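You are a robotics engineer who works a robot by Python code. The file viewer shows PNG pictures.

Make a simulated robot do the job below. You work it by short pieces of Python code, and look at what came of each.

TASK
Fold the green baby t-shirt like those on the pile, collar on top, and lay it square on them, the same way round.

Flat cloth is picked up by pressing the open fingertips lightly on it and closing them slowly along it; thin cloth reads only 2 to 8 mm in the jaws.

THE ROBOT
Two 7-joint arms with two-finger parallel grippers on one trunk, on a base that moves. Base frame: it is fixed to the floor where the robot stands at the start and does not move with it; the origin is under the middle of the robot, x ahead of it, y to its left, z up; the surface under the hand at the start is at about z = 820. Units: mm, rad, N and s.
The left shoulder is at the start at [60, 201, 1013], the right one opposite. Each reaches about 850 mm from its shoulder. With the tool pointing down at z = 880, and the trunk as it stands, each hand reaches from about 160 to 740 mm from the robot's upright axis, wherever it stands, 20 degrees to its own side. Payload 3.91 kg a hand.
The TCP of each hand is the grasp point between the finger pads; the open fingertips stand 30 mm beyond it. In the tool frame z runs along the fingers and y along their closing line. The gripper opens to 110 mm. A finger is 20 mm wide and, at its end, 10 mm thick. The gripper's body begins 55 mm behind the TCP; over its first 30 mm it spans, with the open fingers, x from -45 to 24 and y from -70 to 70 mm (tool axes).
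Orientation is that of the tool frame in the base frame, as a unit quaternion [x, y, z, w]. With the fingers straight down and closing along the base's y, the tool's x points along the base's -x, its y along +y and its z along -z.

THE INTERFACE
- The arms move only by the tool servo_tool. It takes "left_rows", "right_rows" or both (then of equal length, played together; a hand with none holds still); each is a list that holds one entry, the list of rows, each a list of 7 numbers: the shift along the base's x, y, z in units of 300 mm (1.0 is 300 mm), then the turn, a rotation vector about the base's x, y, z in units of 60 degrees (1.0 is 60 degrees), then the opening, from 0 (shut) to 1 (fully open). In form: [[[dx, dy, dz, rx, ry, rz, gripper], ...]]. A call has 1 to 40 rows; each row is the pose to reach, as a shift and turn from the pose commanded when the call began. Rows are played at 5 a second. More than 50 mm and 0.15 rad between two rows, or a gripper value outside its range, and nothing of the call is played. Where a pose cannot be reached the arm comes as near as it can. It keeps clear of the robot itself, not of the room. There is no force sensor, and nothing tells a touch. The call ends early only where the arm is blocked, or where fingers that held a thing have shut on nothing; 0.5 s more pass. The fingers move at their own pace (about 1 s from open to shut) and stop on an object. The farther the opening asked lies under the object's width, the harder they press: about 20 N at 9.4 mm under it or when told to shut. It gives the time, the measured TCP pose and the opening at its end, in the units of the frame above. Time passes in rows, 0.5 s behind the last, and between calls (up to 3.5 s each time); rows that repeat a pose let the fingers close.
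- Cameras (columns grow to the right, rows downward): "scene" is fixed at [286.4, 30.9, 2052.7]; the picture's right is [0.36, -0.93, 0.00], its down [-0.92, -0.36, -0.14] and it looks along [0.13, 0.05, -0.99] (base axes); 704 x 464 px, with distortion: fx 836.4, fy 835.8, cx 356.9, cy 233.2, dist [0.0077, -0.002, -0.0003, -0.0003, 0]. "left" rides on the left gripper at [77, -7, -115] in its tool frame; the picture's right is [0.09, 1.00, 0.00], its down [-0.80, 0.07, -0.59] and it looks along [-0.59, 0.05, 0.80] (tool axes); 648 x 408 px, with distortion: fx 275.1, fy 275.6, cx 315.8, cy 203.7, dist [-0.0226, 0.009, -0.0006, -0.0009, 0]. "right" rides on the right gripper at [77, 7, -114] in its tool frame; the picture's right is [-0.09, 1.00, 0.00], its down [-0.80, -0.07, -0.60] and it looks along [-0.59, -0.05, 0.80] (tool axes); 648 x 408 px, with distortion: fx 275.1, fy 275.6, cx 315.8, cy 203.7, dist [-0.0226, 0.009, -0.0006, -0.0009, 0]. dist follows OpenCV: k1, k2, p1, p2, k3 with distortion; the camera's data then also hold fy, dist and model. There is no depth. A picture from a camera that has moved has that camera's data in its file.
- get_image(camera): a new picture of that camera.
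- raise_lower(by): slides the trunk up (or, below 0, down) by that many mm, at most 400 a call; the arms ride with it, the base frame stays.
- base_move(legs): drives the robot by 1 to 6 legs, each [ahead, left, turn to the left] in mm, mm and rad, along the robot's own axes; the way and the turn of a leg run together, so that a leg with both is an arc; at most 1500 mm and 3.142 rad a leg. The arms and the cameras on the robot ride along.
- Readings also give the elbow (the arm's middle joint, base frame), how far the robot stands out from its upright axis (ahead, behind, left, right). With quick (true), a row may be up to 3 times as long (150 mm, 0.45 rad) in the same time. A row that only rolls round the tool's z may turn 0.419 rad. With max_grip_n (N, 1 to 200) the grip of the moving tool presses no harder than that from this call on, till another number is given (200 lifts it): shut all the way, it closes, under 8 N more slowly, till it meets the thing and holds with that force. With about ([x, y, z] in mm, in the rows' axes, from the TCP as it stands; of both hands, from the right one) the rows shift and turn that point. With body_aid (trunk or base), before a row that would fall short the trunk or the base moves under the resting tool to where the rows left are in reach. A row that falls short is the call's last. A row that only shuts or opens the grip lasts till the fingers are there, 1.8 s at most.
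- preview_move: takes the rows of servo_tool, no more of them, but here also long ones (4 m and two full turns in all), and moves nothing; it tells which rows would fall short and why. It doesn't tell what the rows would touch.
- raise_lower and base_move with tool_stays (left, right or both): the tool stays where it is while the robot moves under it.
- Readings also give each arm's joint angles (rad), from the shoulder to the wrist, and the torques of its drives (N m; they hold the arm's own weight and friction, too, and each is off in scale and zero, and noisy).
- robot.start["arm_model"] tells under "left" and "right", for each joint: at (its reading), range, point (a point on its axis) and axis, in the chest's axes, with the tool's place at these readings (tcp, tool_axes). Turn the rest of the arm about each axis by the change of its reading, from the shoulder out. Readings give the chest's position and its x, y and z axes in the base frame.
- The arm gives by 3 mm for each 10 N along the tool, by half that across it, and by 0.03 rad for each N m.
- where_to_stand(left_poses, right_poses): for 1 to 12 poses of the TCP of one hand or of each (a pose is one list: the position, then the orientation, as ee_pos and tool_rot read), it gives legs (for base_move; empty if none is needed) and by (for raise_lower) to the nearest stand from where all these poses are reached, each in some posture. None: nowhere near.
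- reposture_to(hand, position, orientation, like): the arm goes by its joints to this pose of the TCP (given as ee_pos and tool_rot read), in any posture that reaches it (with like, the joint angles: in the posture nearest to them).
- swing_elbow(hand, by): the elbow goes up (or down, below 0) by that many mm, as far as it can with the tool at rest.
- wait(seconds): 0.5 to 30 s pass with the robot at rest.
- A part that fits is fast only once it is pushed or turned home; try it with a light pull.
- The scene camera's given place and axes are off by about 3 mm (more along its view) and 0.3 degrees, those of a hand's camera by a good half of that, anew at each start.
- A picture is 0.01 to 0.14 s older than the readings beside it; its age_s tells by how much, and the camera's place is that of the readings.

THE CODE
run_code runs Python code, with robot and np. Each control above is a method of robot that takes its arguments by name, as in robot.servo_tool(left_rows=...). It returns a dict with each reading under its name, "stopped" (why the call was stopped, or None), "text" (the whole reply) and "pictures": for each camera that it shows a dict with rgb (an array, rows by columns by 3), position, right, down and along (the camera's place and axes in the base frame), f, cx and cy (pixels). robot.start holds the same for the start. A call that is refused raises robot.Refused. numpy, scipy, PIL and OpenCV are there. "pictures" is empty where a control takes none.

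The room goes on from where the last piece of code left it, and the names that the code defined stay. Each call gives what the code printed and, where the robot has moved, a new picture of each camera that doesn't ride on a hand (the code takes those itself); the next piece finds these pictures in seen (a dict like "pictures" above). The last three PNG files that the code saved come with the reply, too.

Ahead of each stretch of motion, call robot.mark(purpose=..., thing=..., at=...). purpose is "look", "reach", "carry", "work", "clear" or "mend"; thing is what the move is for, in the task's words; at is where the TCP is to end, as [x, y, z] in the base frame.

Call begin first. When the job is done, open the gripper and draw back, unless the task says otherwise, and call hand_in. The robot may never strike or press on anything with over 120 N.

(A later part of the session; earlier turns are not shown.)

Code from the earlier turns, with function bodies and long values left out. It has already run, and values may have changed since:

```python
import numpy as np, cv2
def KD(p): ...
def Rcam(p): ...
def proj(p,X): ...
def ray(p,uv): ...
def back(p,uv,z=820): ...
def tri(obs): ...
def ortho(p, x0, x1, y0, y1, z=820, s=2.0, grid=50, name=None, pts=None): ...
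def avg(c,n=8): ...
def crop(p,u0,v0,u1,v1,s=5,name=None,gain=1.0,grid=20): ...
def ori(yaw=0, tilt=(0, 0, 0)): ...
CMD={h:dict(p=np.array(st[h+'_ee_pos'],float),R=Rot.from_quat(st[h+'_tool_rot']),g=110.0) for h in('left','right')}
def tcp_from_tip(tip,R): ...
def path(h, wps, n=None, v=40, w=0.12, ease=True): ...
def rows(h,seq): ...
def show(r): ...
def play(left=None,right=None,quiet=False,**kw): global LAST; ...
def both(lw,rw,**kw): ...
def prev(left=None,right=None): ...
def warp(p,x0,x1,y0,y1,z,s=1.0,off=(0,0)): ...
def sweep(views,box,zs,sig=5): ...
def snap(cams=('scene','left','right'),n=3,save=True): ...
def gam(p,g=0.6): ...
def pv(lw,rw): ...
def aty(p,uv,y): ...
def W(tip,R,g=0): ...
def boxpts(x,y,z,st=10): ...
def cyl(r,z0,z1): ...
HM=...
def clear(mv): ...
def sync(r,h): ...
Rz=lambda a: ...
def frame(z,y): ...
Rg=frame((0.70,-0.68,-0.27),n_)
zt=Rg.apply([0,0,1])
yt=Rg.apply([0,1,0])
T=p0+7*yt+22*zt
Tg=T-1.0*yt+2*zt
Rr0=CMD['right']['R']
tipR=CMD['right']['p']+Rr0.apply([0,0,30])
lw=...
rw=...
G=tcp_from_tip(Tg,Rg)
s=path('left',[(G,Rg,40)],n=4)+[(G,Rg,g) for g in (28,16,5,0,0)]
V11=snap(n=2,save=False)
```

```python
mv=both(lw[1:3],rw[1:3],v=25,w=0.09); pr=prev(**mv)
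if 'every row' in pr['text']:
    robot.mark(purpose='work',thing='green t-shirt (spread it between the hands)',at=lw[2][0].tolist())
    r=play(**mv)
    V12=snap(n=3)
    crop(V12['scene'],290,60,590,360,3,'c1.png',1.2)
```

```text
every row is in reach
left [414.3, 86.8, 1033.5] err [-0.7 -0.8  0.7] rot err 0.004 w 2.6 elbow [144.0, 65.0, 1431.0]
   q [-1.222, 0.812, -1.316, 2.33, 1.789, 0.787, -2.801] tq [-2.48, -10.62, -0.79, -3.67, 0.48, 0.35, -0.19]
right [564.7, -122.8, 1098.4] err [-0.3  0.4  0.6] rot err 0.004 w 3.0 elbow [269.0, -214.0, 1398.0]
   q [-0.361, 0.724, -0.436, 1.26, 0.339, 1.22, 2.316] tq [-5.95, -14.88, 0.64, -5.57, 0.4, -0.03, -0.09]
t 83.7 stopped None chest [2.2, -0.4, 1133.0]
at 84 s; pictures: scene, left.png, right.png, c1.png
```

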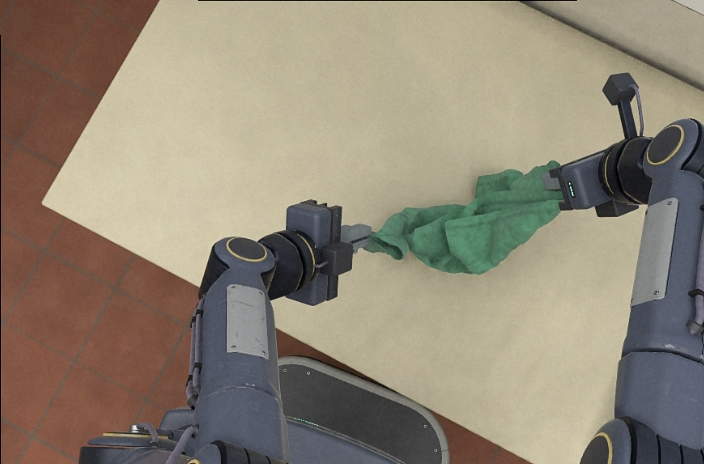

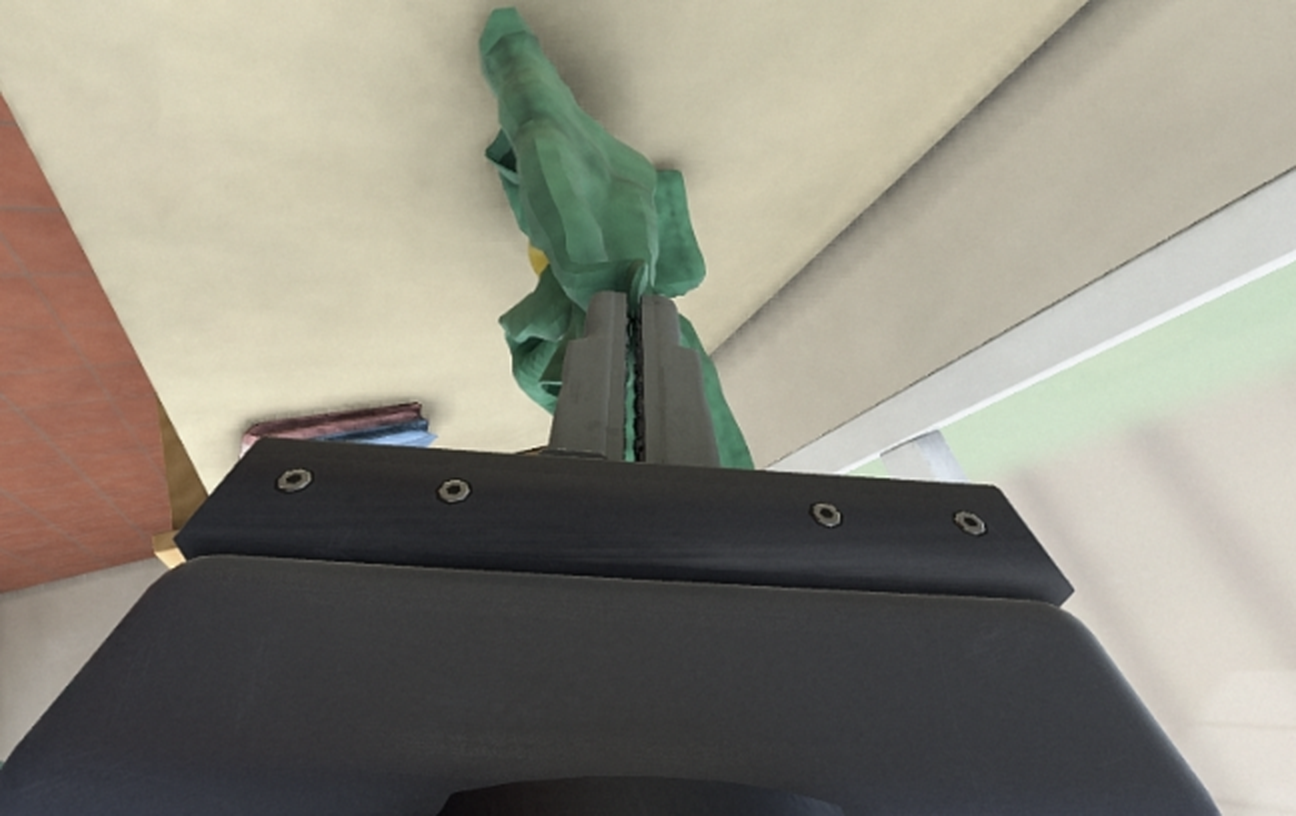

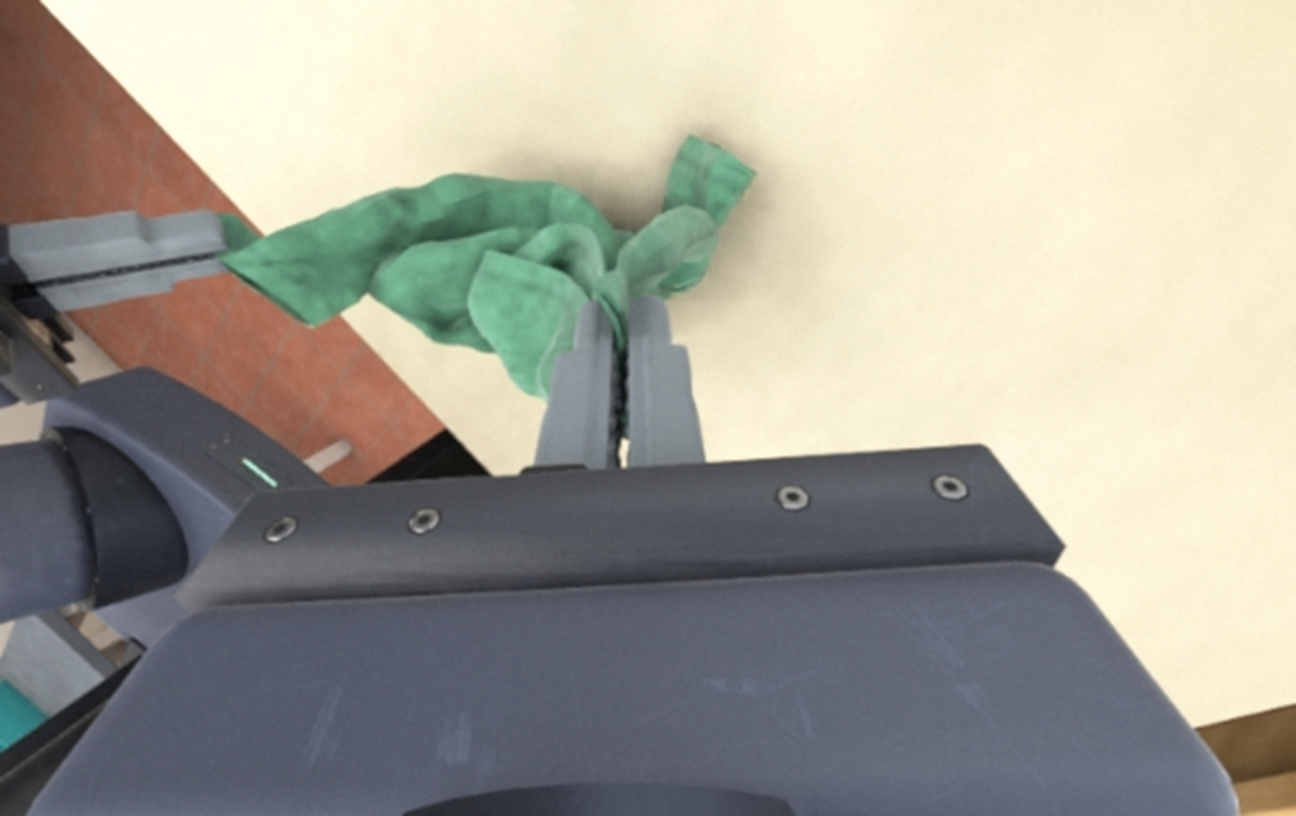

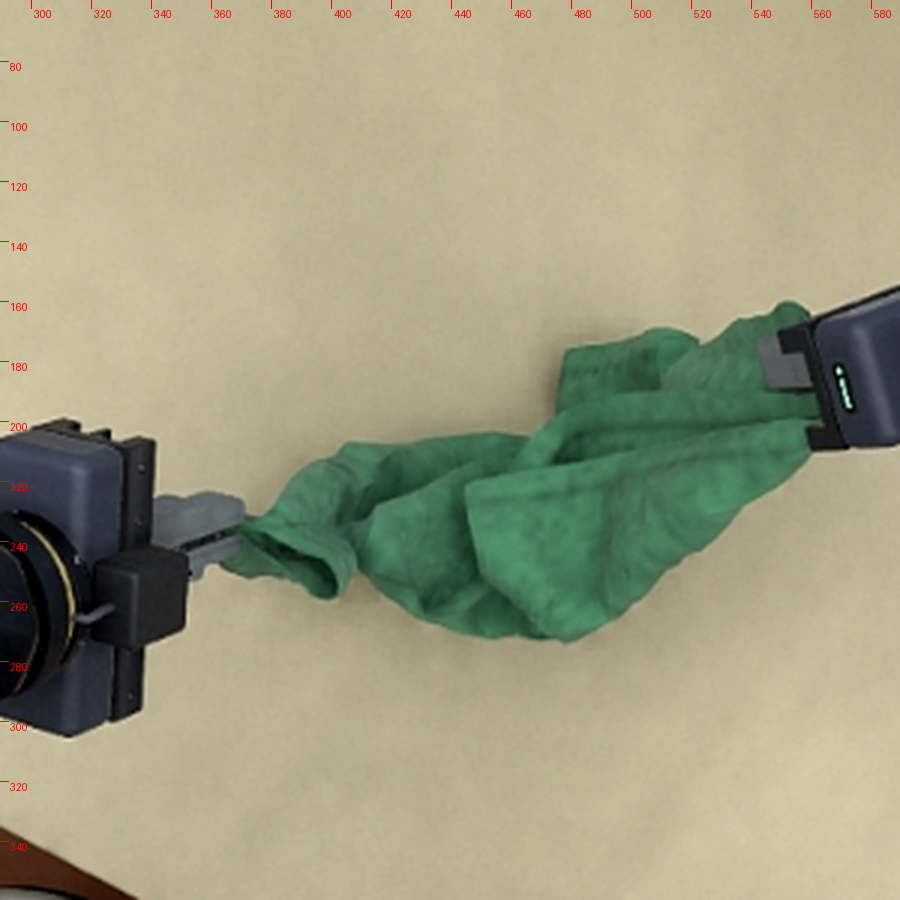

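```python
V12=snap(n=4,save=False)
crop(gam(V12['scene'],0.7),355,145,575,290,6,'c1.png',1.7,grid=10)
crop(gam(V12['right'],0.8),100,55,390,235,5,'c2.png',1.6,grid=10)
crop(gam(V12['left']),230,0,390,235,5,'c3.png',1.6,grid=10)
s_,l_,r_=V12['scene'],V12['left'],V12['right']
for nm,o in {'C1':[(s_,(445,222)),(r_,(243,125))],'cuffB':[(s_,(478,176)),(r_,(346,67))],'cuffA':[(s_,(399,258)),(r_,(156,163))],'collar':[(s_,(405,207)),(l_,(250,4))]}.items():
    X,e=tri(o); print(nm,X.round(),e,'L',proj(l_,X).round(),'R',proj(r_,X).round(),'S',proj(s_,X).round())
```

```text
C1 [492. -15. 949.] [array([-0.2, -0.3]), array([0.2, 0.4])] L [[315. 152.]] R [[243. 125.]] S [[445. 222.]]
cuffB [597. -43. 829.] [array([0.2, 0.3]), array([-0.1, -0.4])] L [[341.  85.]] R [[346.  67.]] S [[478. 176.]]
cuffA [ 417.   24. 1002.] [array([0.6, 0.8]), array([-0.6, -1.2])] L [[272. 192.]] R [[155. 162.]] S [[400. 259.]]
collar [493.  33. 789.] [array([-0.5, 18.8]), array([27.1, -2.7])] L [[277.   1.]] R [[274.  92.]] S [[404. 226.]]
at 84 s; pictures: c1.png, c2.png, c3.png
```

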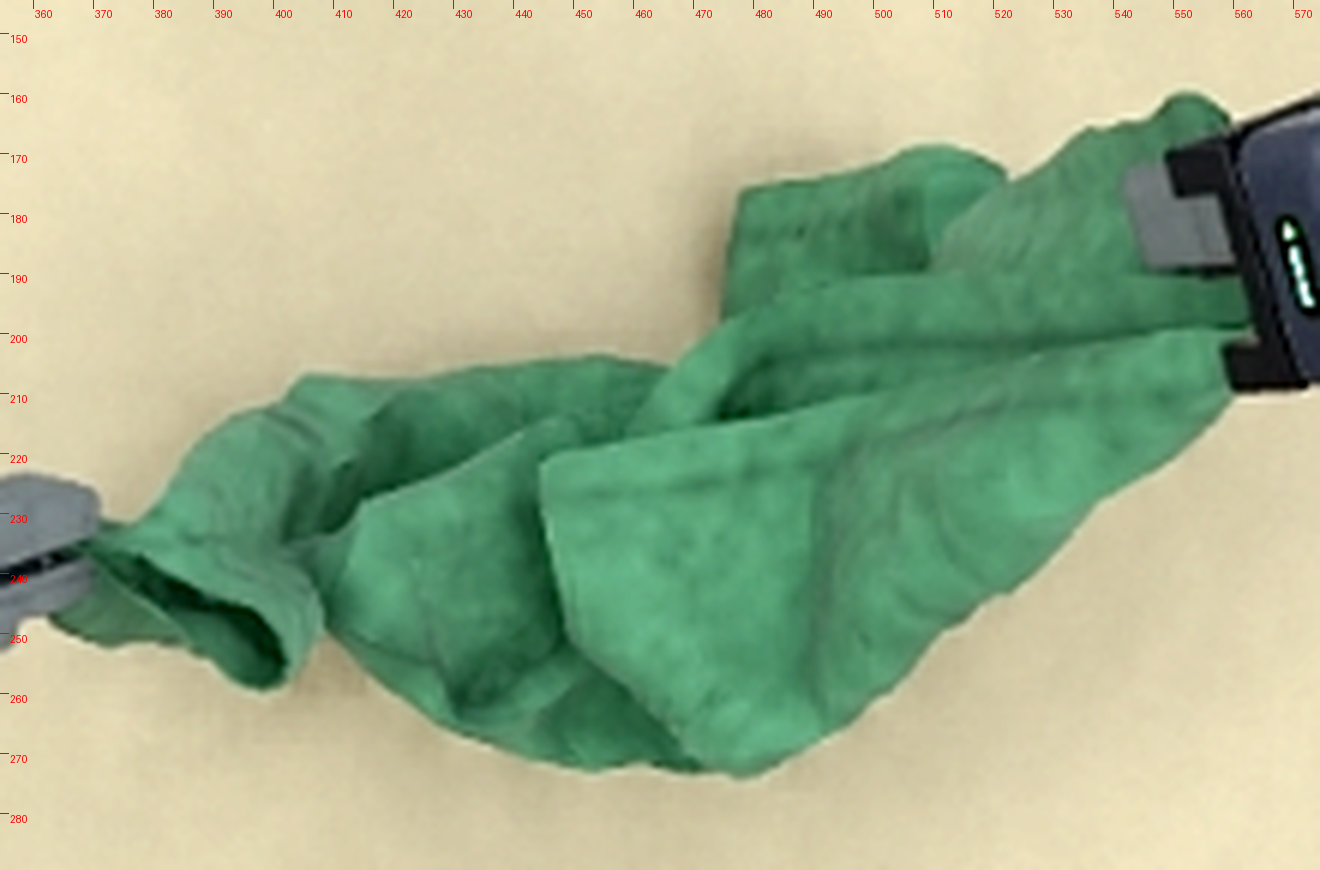

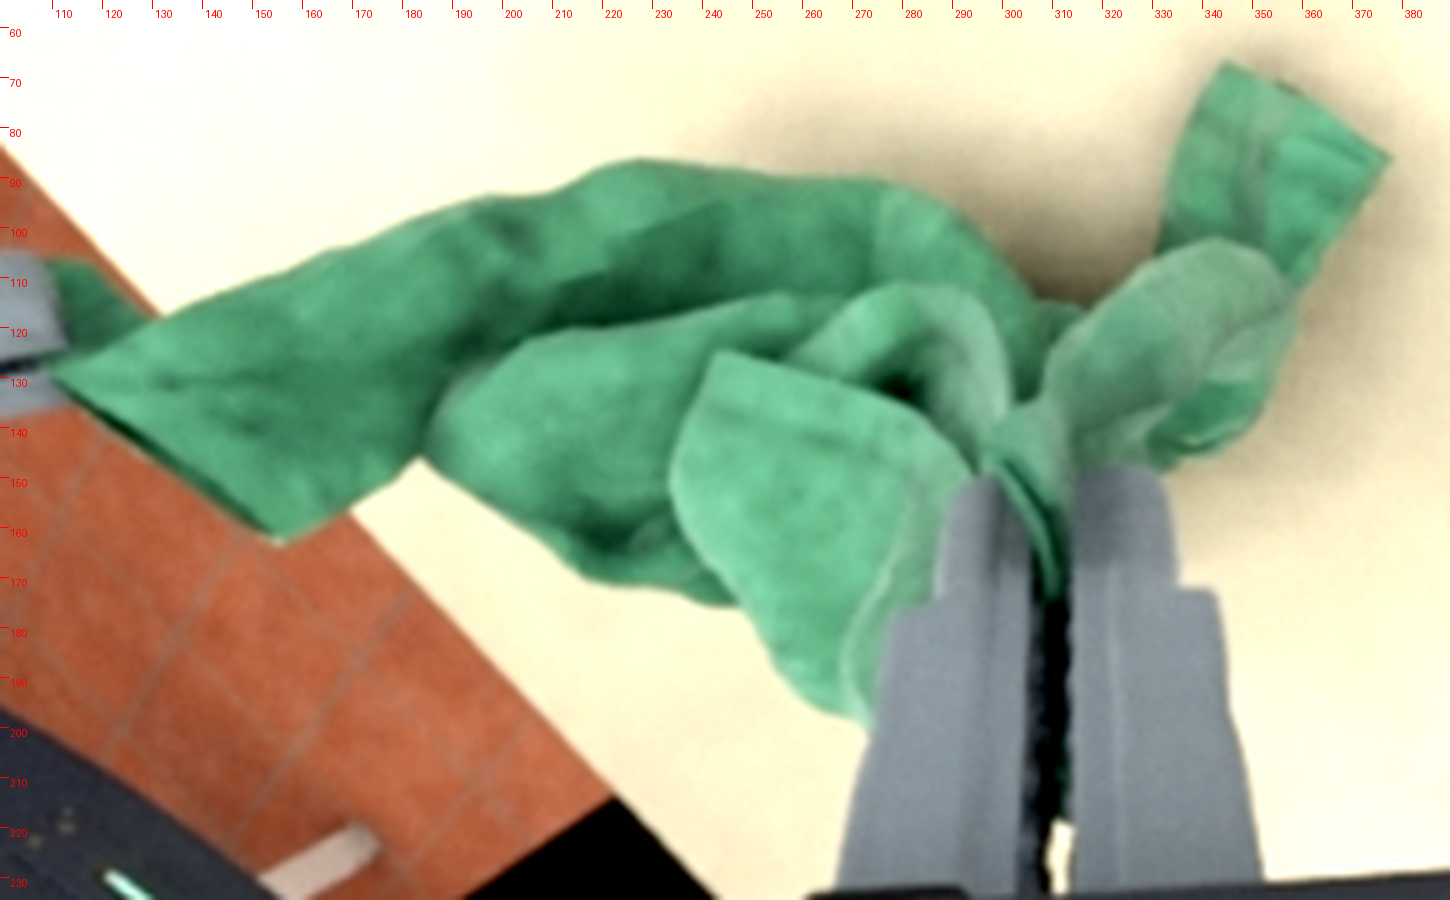

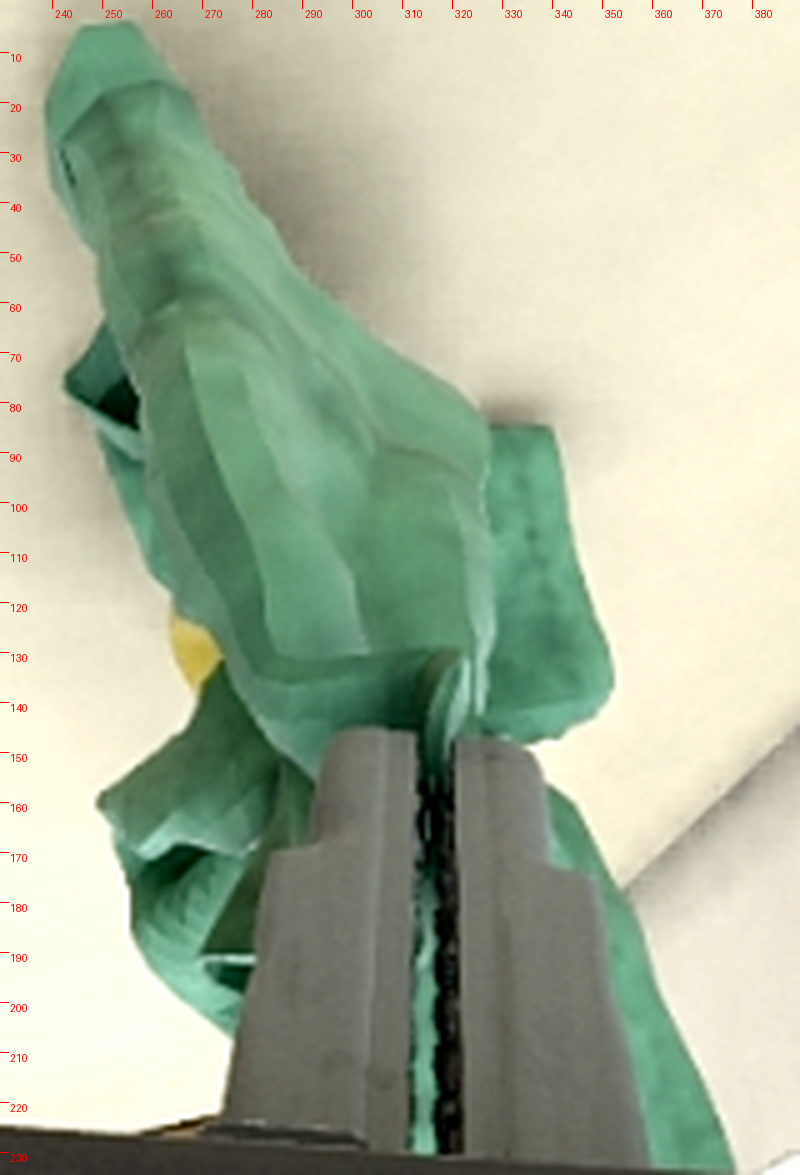

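```python
lw=[W((443,163,1050),frame((0.5,-0.45,-0.74),(0.8,0.35,0.45)))]
rw=[W((647,-43,1070),ori(-145,(28,0,0)))]
mv=both(lw,rw,v=22,w=0.09); pr=prev(**mv)
if 'every row' in pr['text']:
    robot.mark(purpose='work',thing='green t-shirt (spread it between the hands)',at=lw[0][0].tolist())
    r=play(**mv)
    V13=snap(n=3)
    crop(gam(V13['scene'],0.8),240,40,560,280,4,'c1.png',1.5)
```

```text
every row is in reach
left [426.8, 176.7, 1073.0] err [-1.2  0.2  0.8] rot err 0.005 w 2.6 elbow [157.0, 125.0, 1448.0]
   q [-1.073, 0.648, -1.527, 2.232, 1.435, 0.949, -2.73] tq [-2.17, -6.82, -0.31, -4.49, 0.7, 0.3, -0.18]
right [646.8, -56.9, 1096.9] err [-0.2  0.2  0.4] rot err 0.004 w 3.0 elbow [337.0, -182.0, 1325.0]
   q [-0.295, 1.031, -0.377, 0.752, 0.468, 1.398, 2.541] tq [-7.02, -19.09, 0.46, -6.12, 0.51, -0.08, -0.07]
t 86.0 stopped None chest [2.5, 0.0, 1133.1]
at 87 s; pictures: scene, left.png, right.png, c1.png
```

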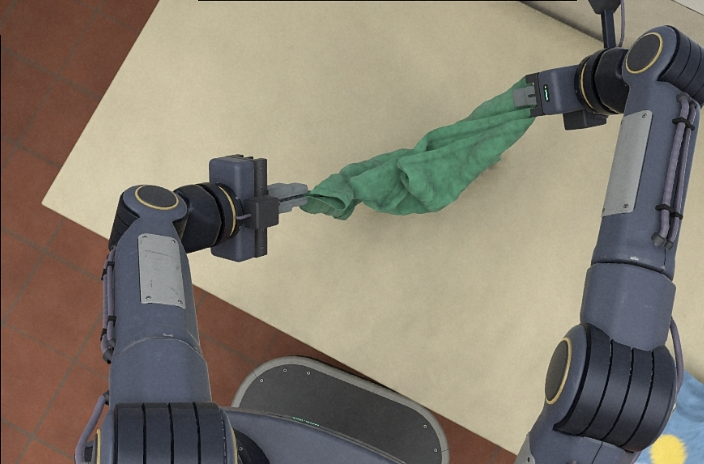

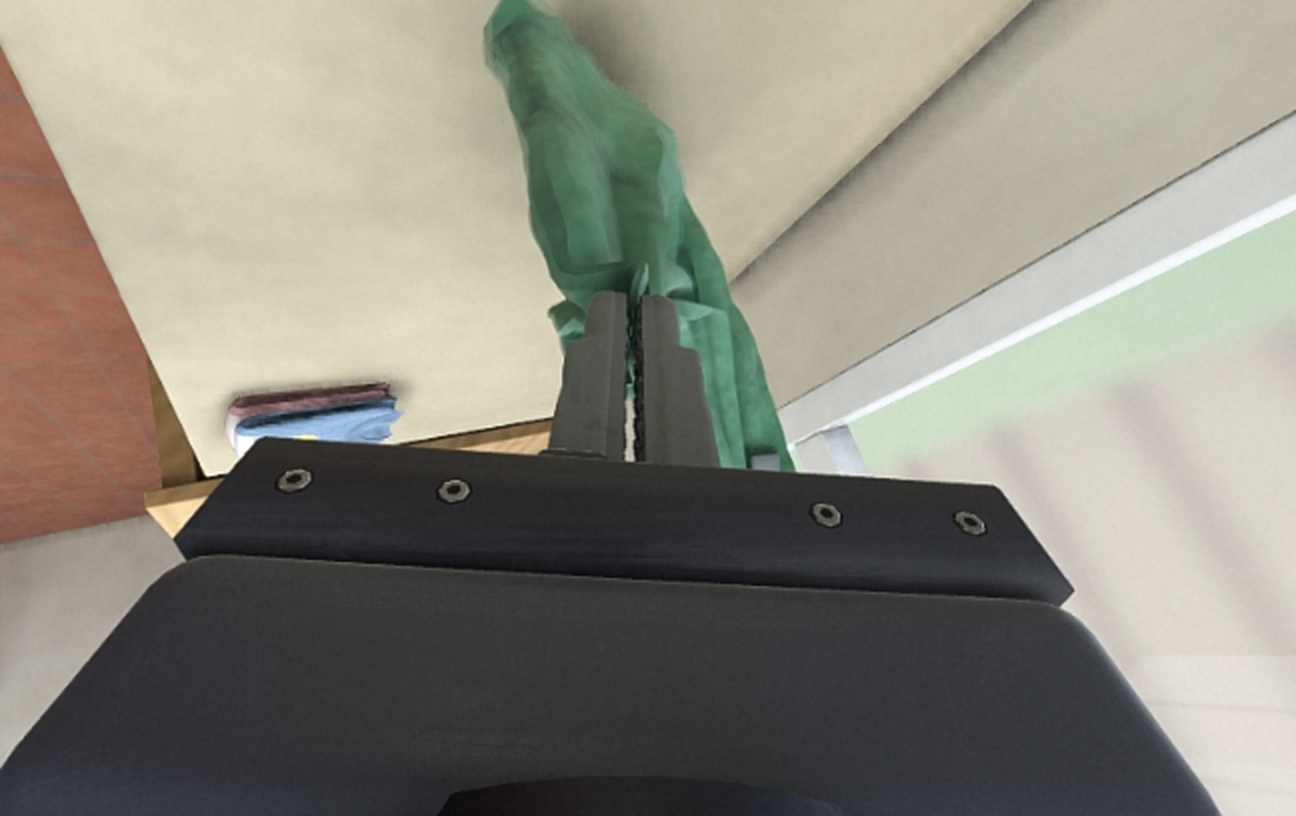

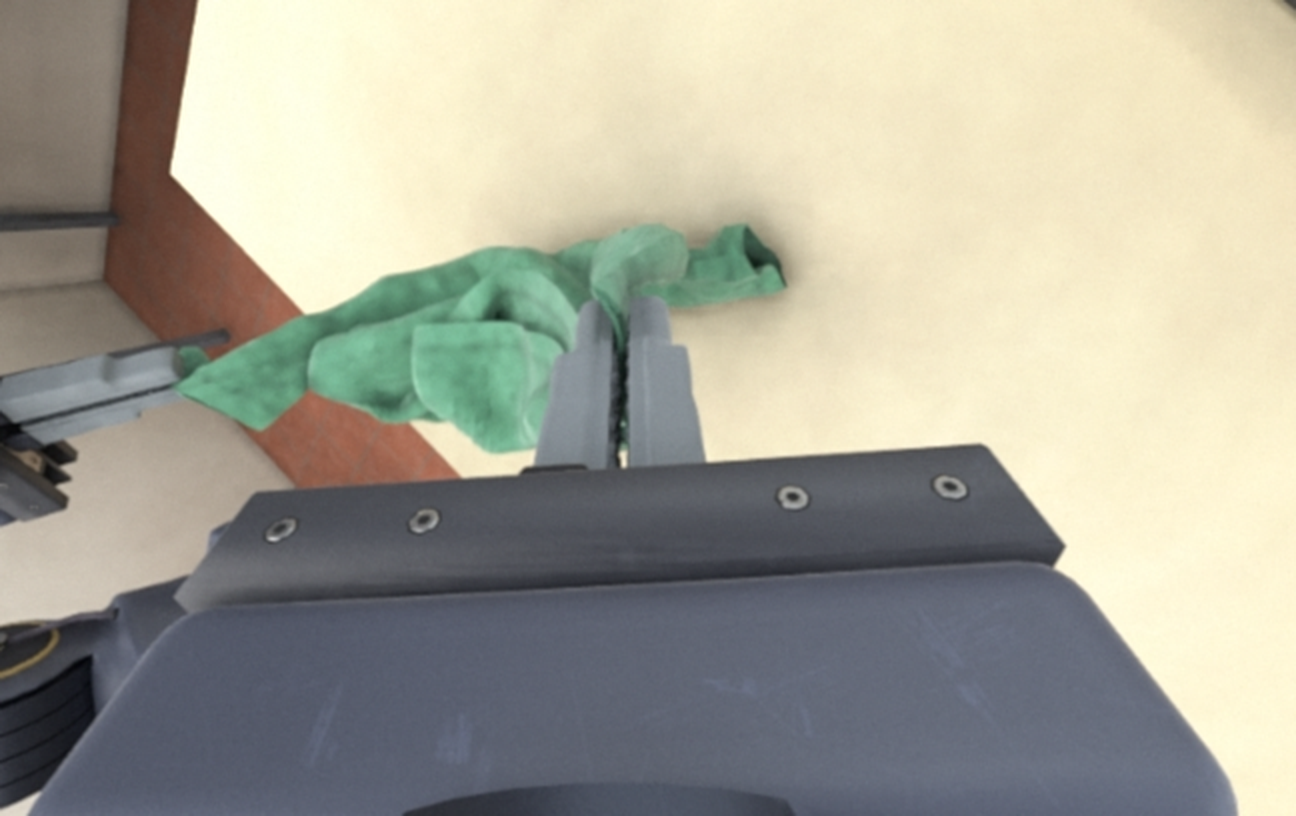

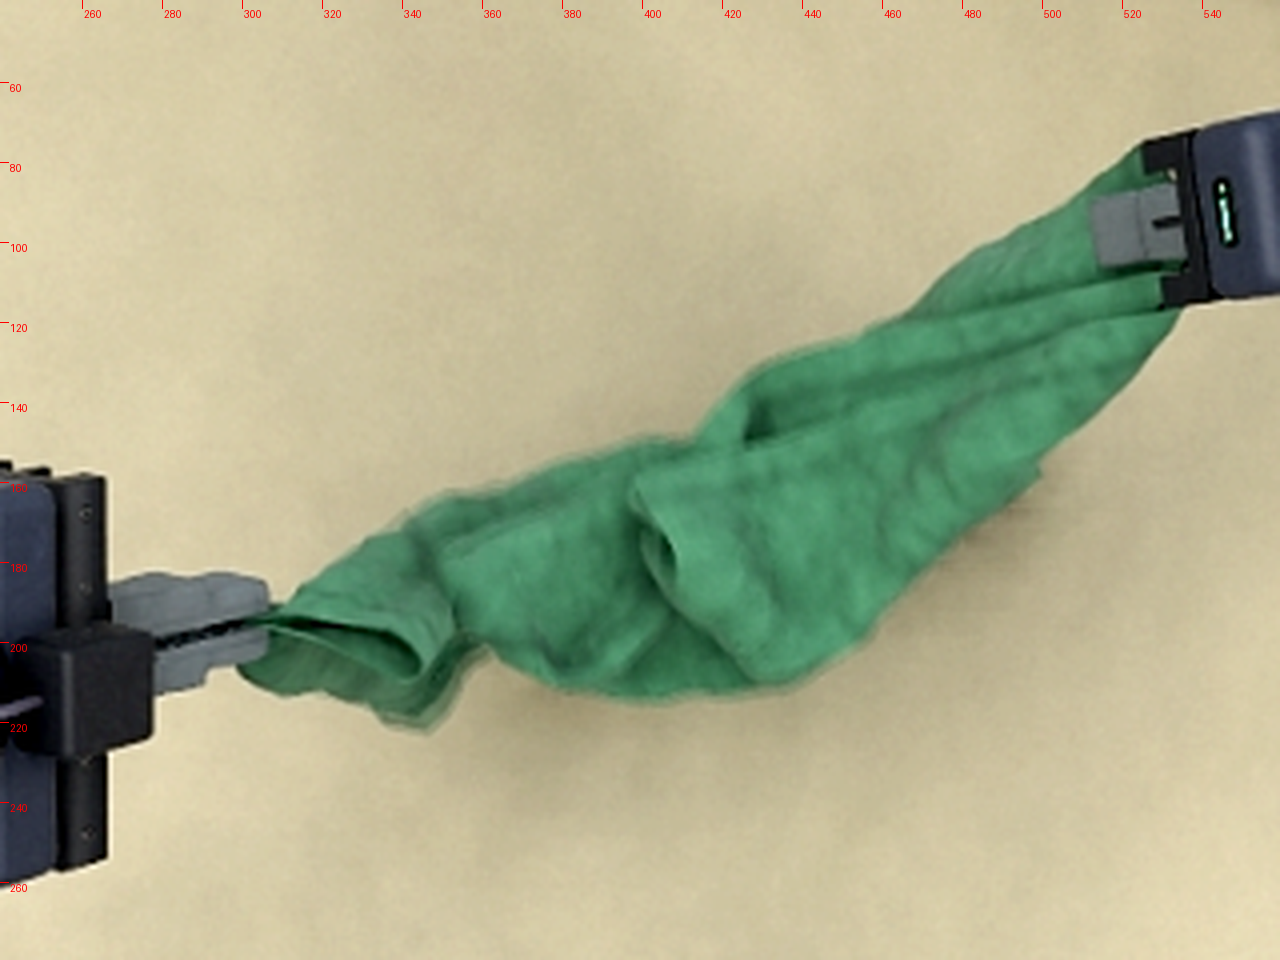

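```python
V13=snap(n=4,save=False)
crop(gam(V13['scene'],0.7),290,65,545,230,5,'c1.png',1.7,grid=10)
crop(gam(V13['right'],0.8),80,100,400,235,4,'c2.png',1.6,grid=10)
crop(gam(V13['left']),230,0,410,235,5,'c3.png',1.6,grid=10)
s_,l_,r_=V13['scene'],V13['left'],V13['right']
for nm,o in {'C1':[(s_,(399,160)),(r_,(207,163))],'cuffA':[(s_,(344,208)),(r_,(131,214))],'armpit':[(s_,(352,178)),(r_,(158,172))],'band':[(s_,(428,132)),(r_,(258,134))],'cuffB':[(s_,(499,157)),(r_,(393,143))]}.items():
    X,e=tri(o); print(nm,X.round(),e,'L',proj(l_,X).round(),'R',proj(r_,X).round(),'S',proj(s_,X).round())
```

```text
C1 [ 537.   71. 1002.] [array([-0.4, -0.6]), array([0.5, 0.8])] L [[343. 157.]] R [[208. 164.]] S [[399. 159.]]
cuffA [ 445.  109. 1045.] [array([0.2, 0.3]), array([-0.3, -0.3])] L [[289. 191.]] R [[131. 214.]] S [[344. 208.]]
armpit [ 490.  117. 1014.] [array([-0.2, -0.3]), array([0.3, 0.4])] L [[329. 146.]] R [[158. 172.]] S [[352. 178.]]
band [590.  47. 978.] [array([0.7, 1. ]), array([-0.8, -1.5])] L [[361. 145.]] R [[257. 133.]] S [[429. 133.]]
cuffB [633. -62. 837.] [array([0.3, 0.2]), array([-0.2, -0.3])] L [[318. 110.]] R [[393. 143.]] S [[499. 157.]]
at 88 s; pictures: c1.png, c2.png, c3.png
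```

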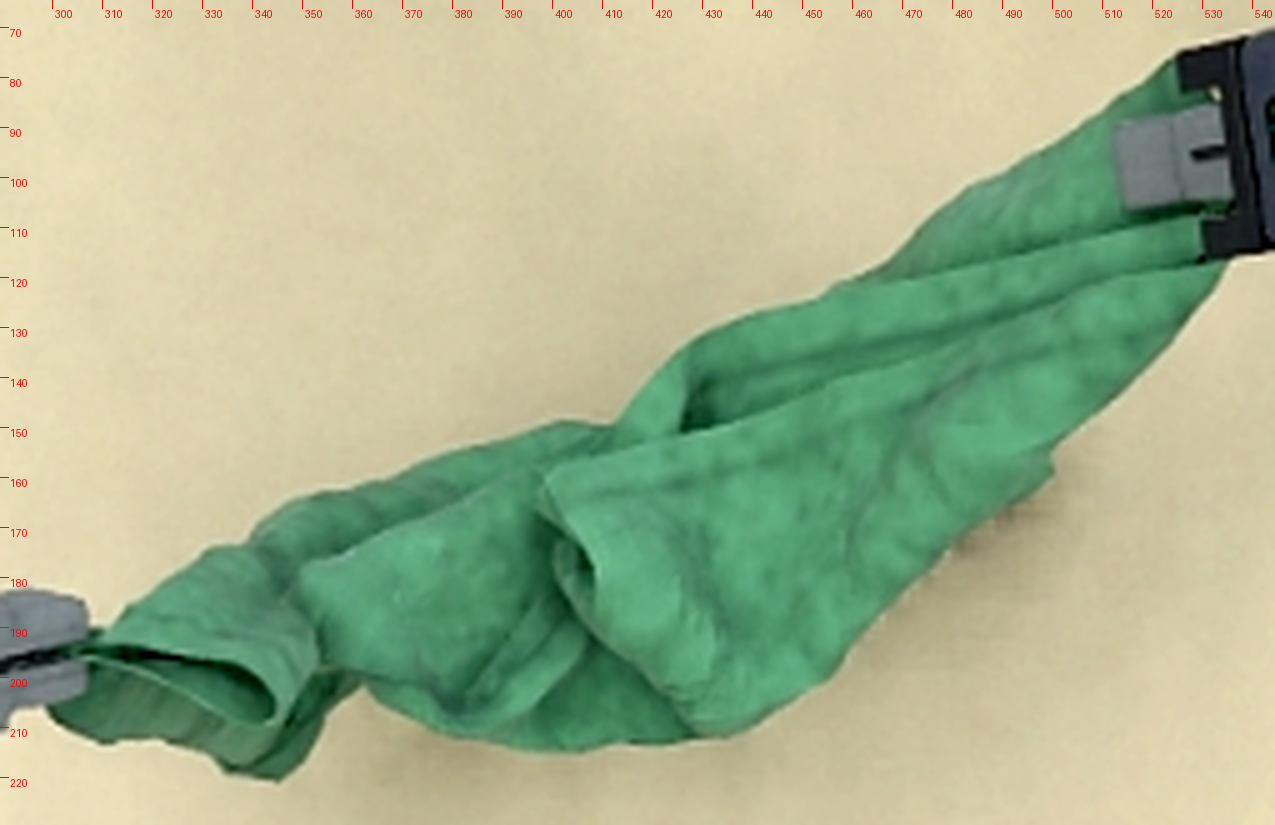

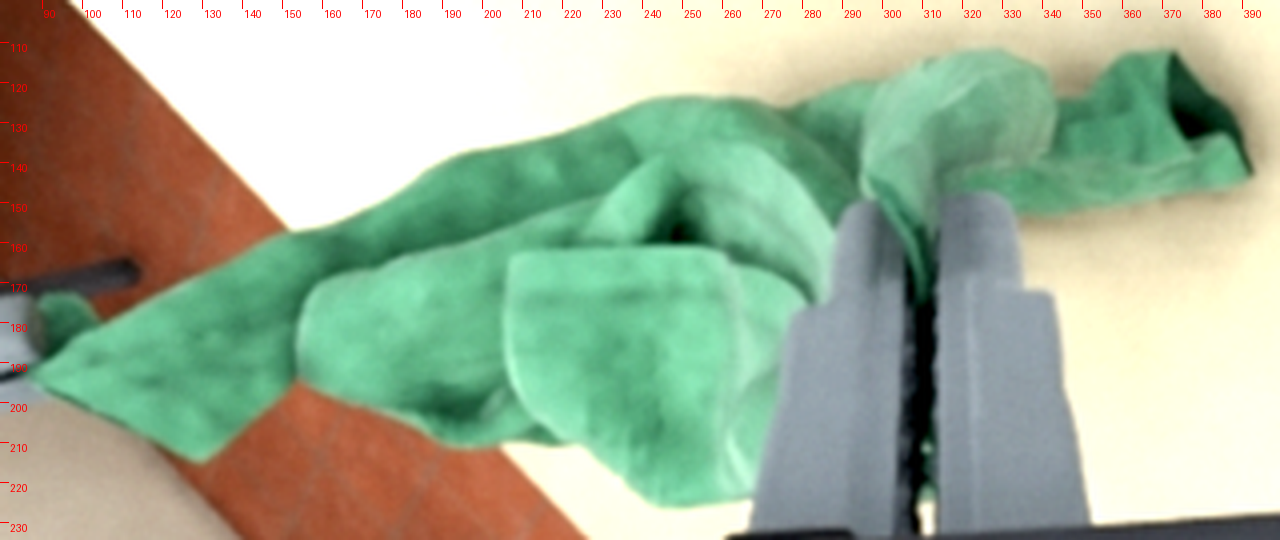

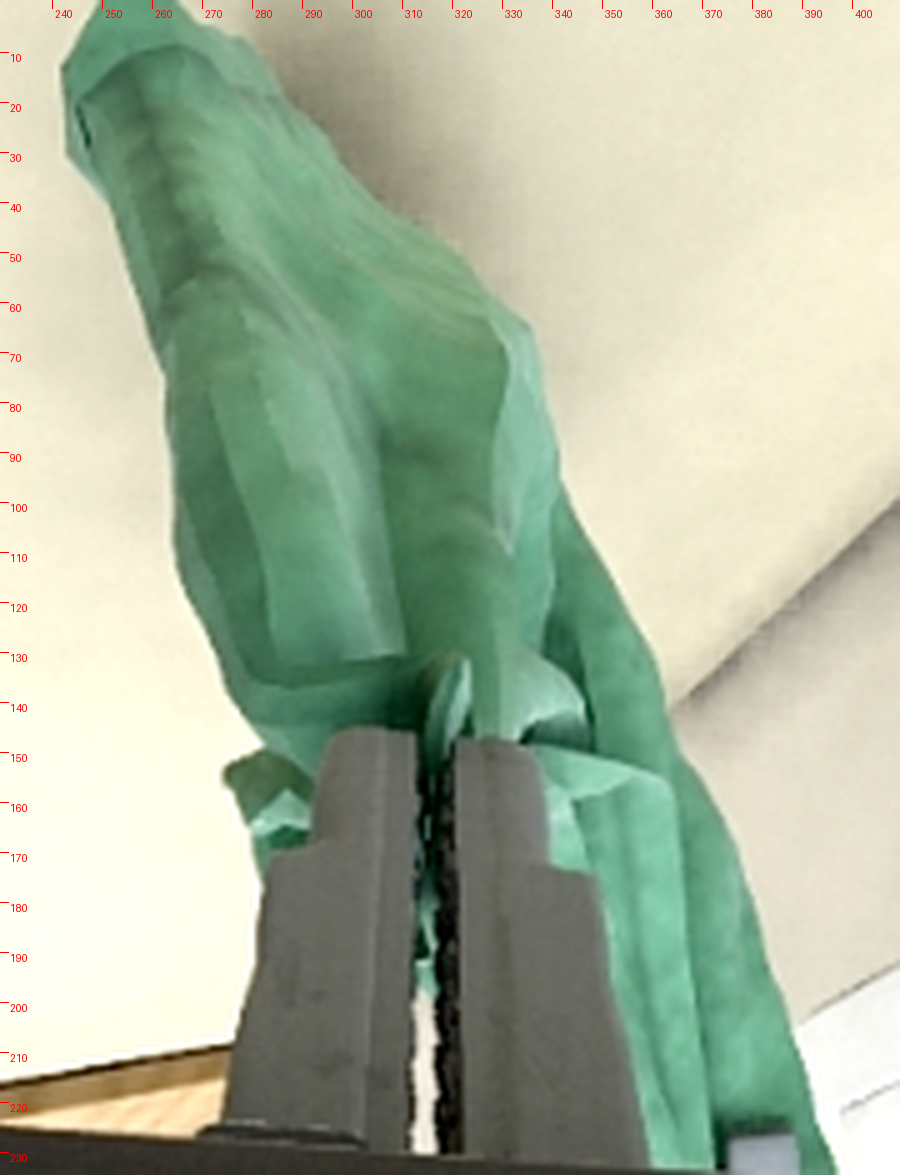

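```python
RL=frame((0.42,-0.42,-0.80),(0.85,0.1,0.45)); RR=ori(-148,(38,0,0))
lw=[W((395,115,1005),frame((0.47,-0.44,-0.77),(0.8,0.25,0.45))),W((355,65,925),RL),W((338,25,850),RL)]
rw=[W((612,-108,1015),ori(-146,(32,0,0))),W((582,-167,930),RR),W((567,-208,852),RR)]
for a,b in zip(lw,rw): print(np.linalg.norm(a[0]+a[1].apply([0,0,30])-b[0]-b[1].apply([0,0,30])))
mv=both(lw,rw,v=25,w=0.09); pr=prev(**mv)
```

```text
311.3165591484012
324.6197775860245
326.7016988018275
every row is in reach
at 88 s; pictures: scene
```

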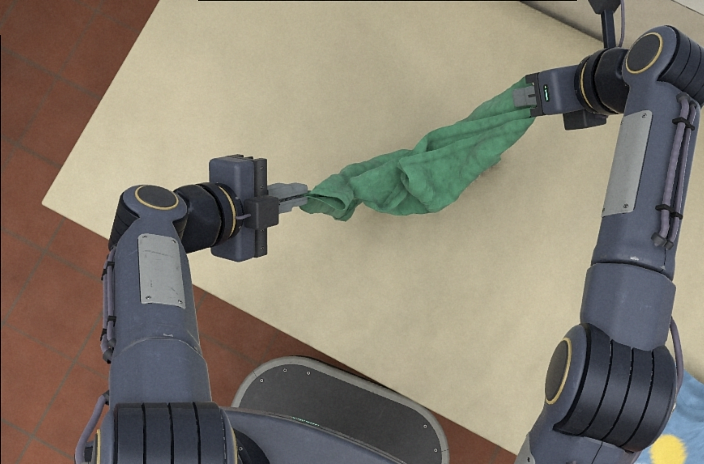

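```python
def minz(h,seq):
    M=HM[h][HM[h][:,2]<-50]
    return int(min((R.apply(M)+p)[:,2].min() for p,R,g in seq))
print(minz('left',mv['left']),minz('right',mv['right']))
robot.mark(purpose='work',thing='green t-shirt (lay it out, back up)',at=lw[-1][0].tolist())
r=play(**mv)
V14=snap(n=3)
ortho(V14['scene'],250,750,-320,230,z=830,s=2.2,name='o1.png')
```

```text
878 867
left [324.0, 36.4, 873.8] err [-1.4 -1.2 -0.3] rot err 0.006 w 2.6 elbow [353.0, 340.0, 1229.0]
   q [0.321, 1.154, 0.511, 2.478, 0.333, -0.906, -2.131] tq [-4.1, -16.65, 3.24, 1.22, -1.12, -0.31, -0.14]
right [566.5, -226.8, 875.7] err [-0.5 -0.3  0.1] rot err 0.001 w 3.0 elbow [353.0, -308.0, 1264.0]
   q [0.185, 1.08, -0.272, 1.211, 0.623, 1.068, 1.888] tq [-6.74, -18.06, 1.09, -3.88, 0.41, 0.53, -0.02]
t 93.7 stopped None chest [2.9, -0.5, 1133.3]
at 94 s; pictures: scene, left.png, right.png, o1.png
```

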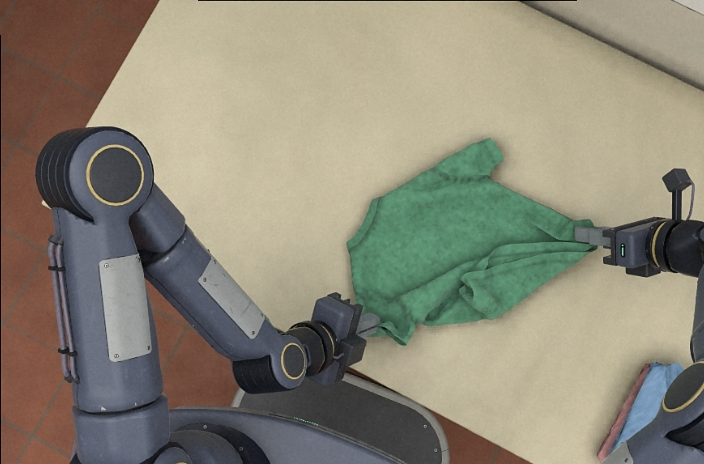

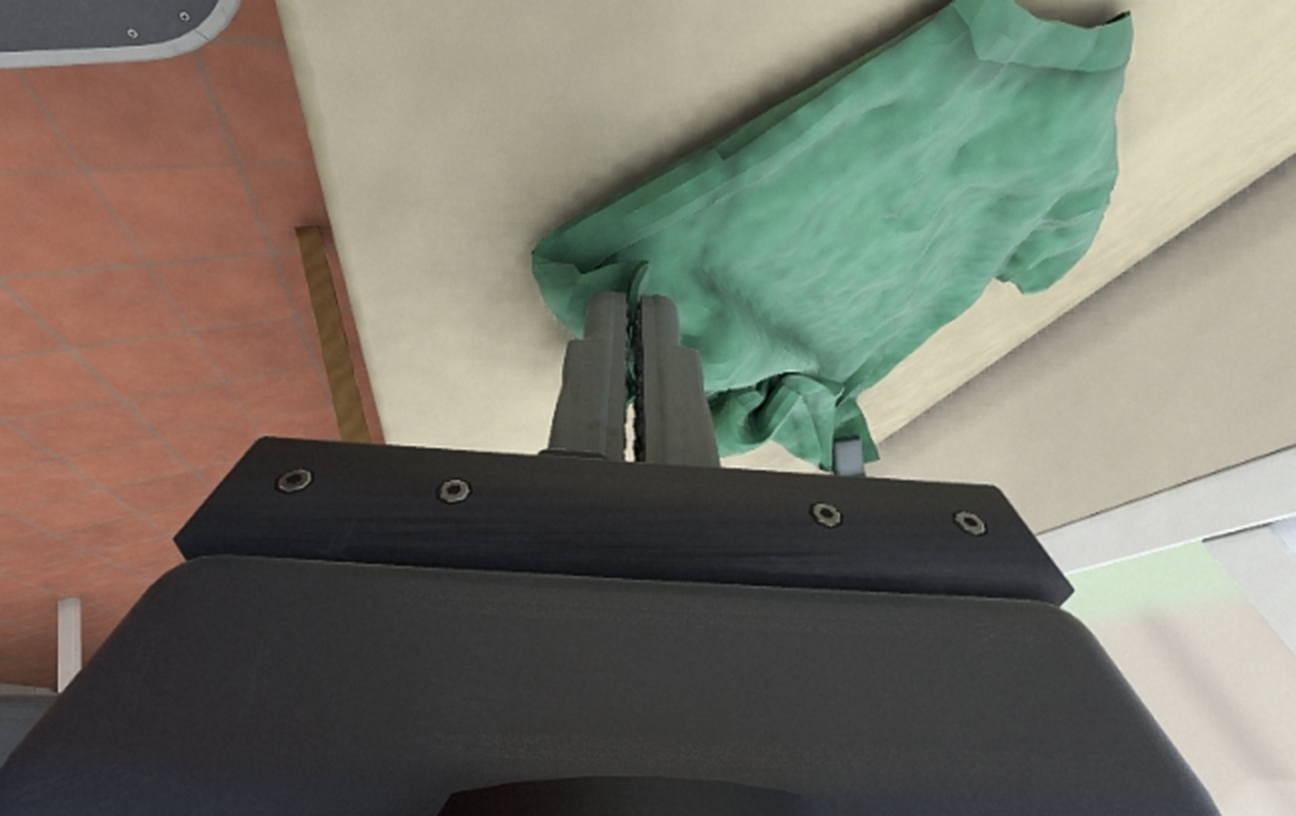

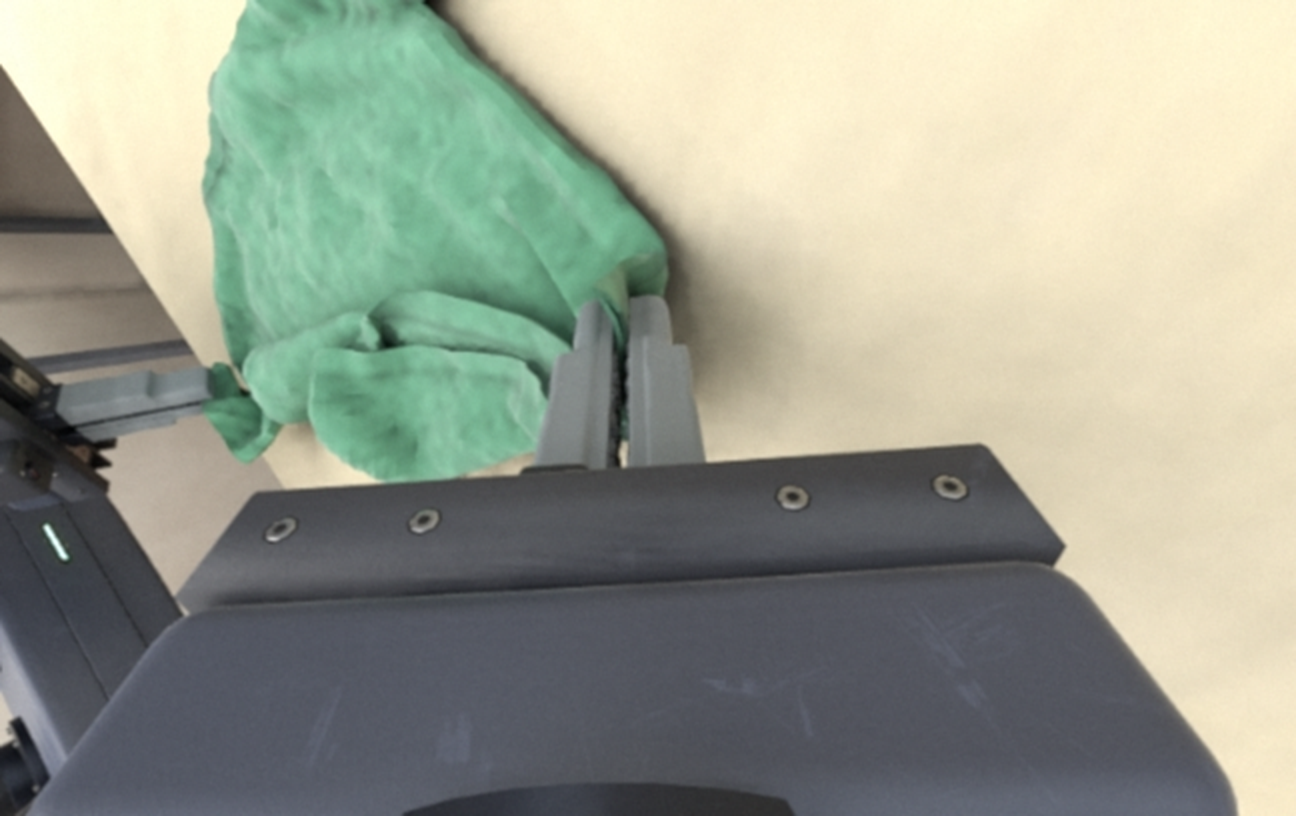

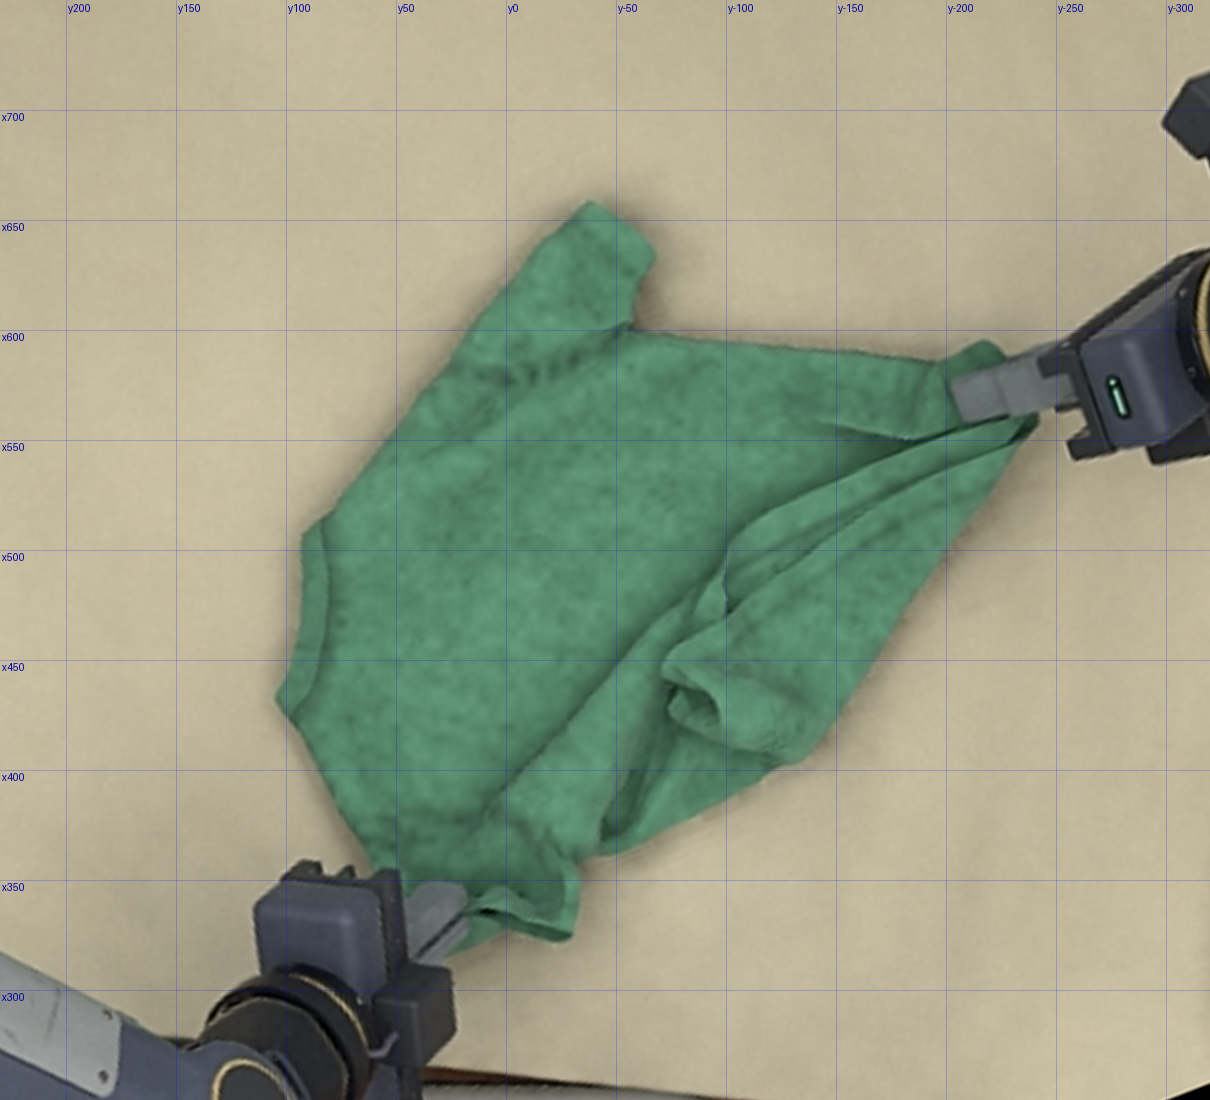

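```python
V14=snap(n=5,save=False)
crop(gam(V14['scene'],0.7),400,225,540,335,9,'c1.png',1.8,grid=10)
crop(gam(V14['right'],0.9),95,110,345,245,5,'c2.png',1.8,grid=10)
crop(gam(V14['left']),340,160,450,240,11,'c3.png',1.6,grid=10)
```

```text
at 94 s; pictures: c1.png, c2.png, c3.png
```

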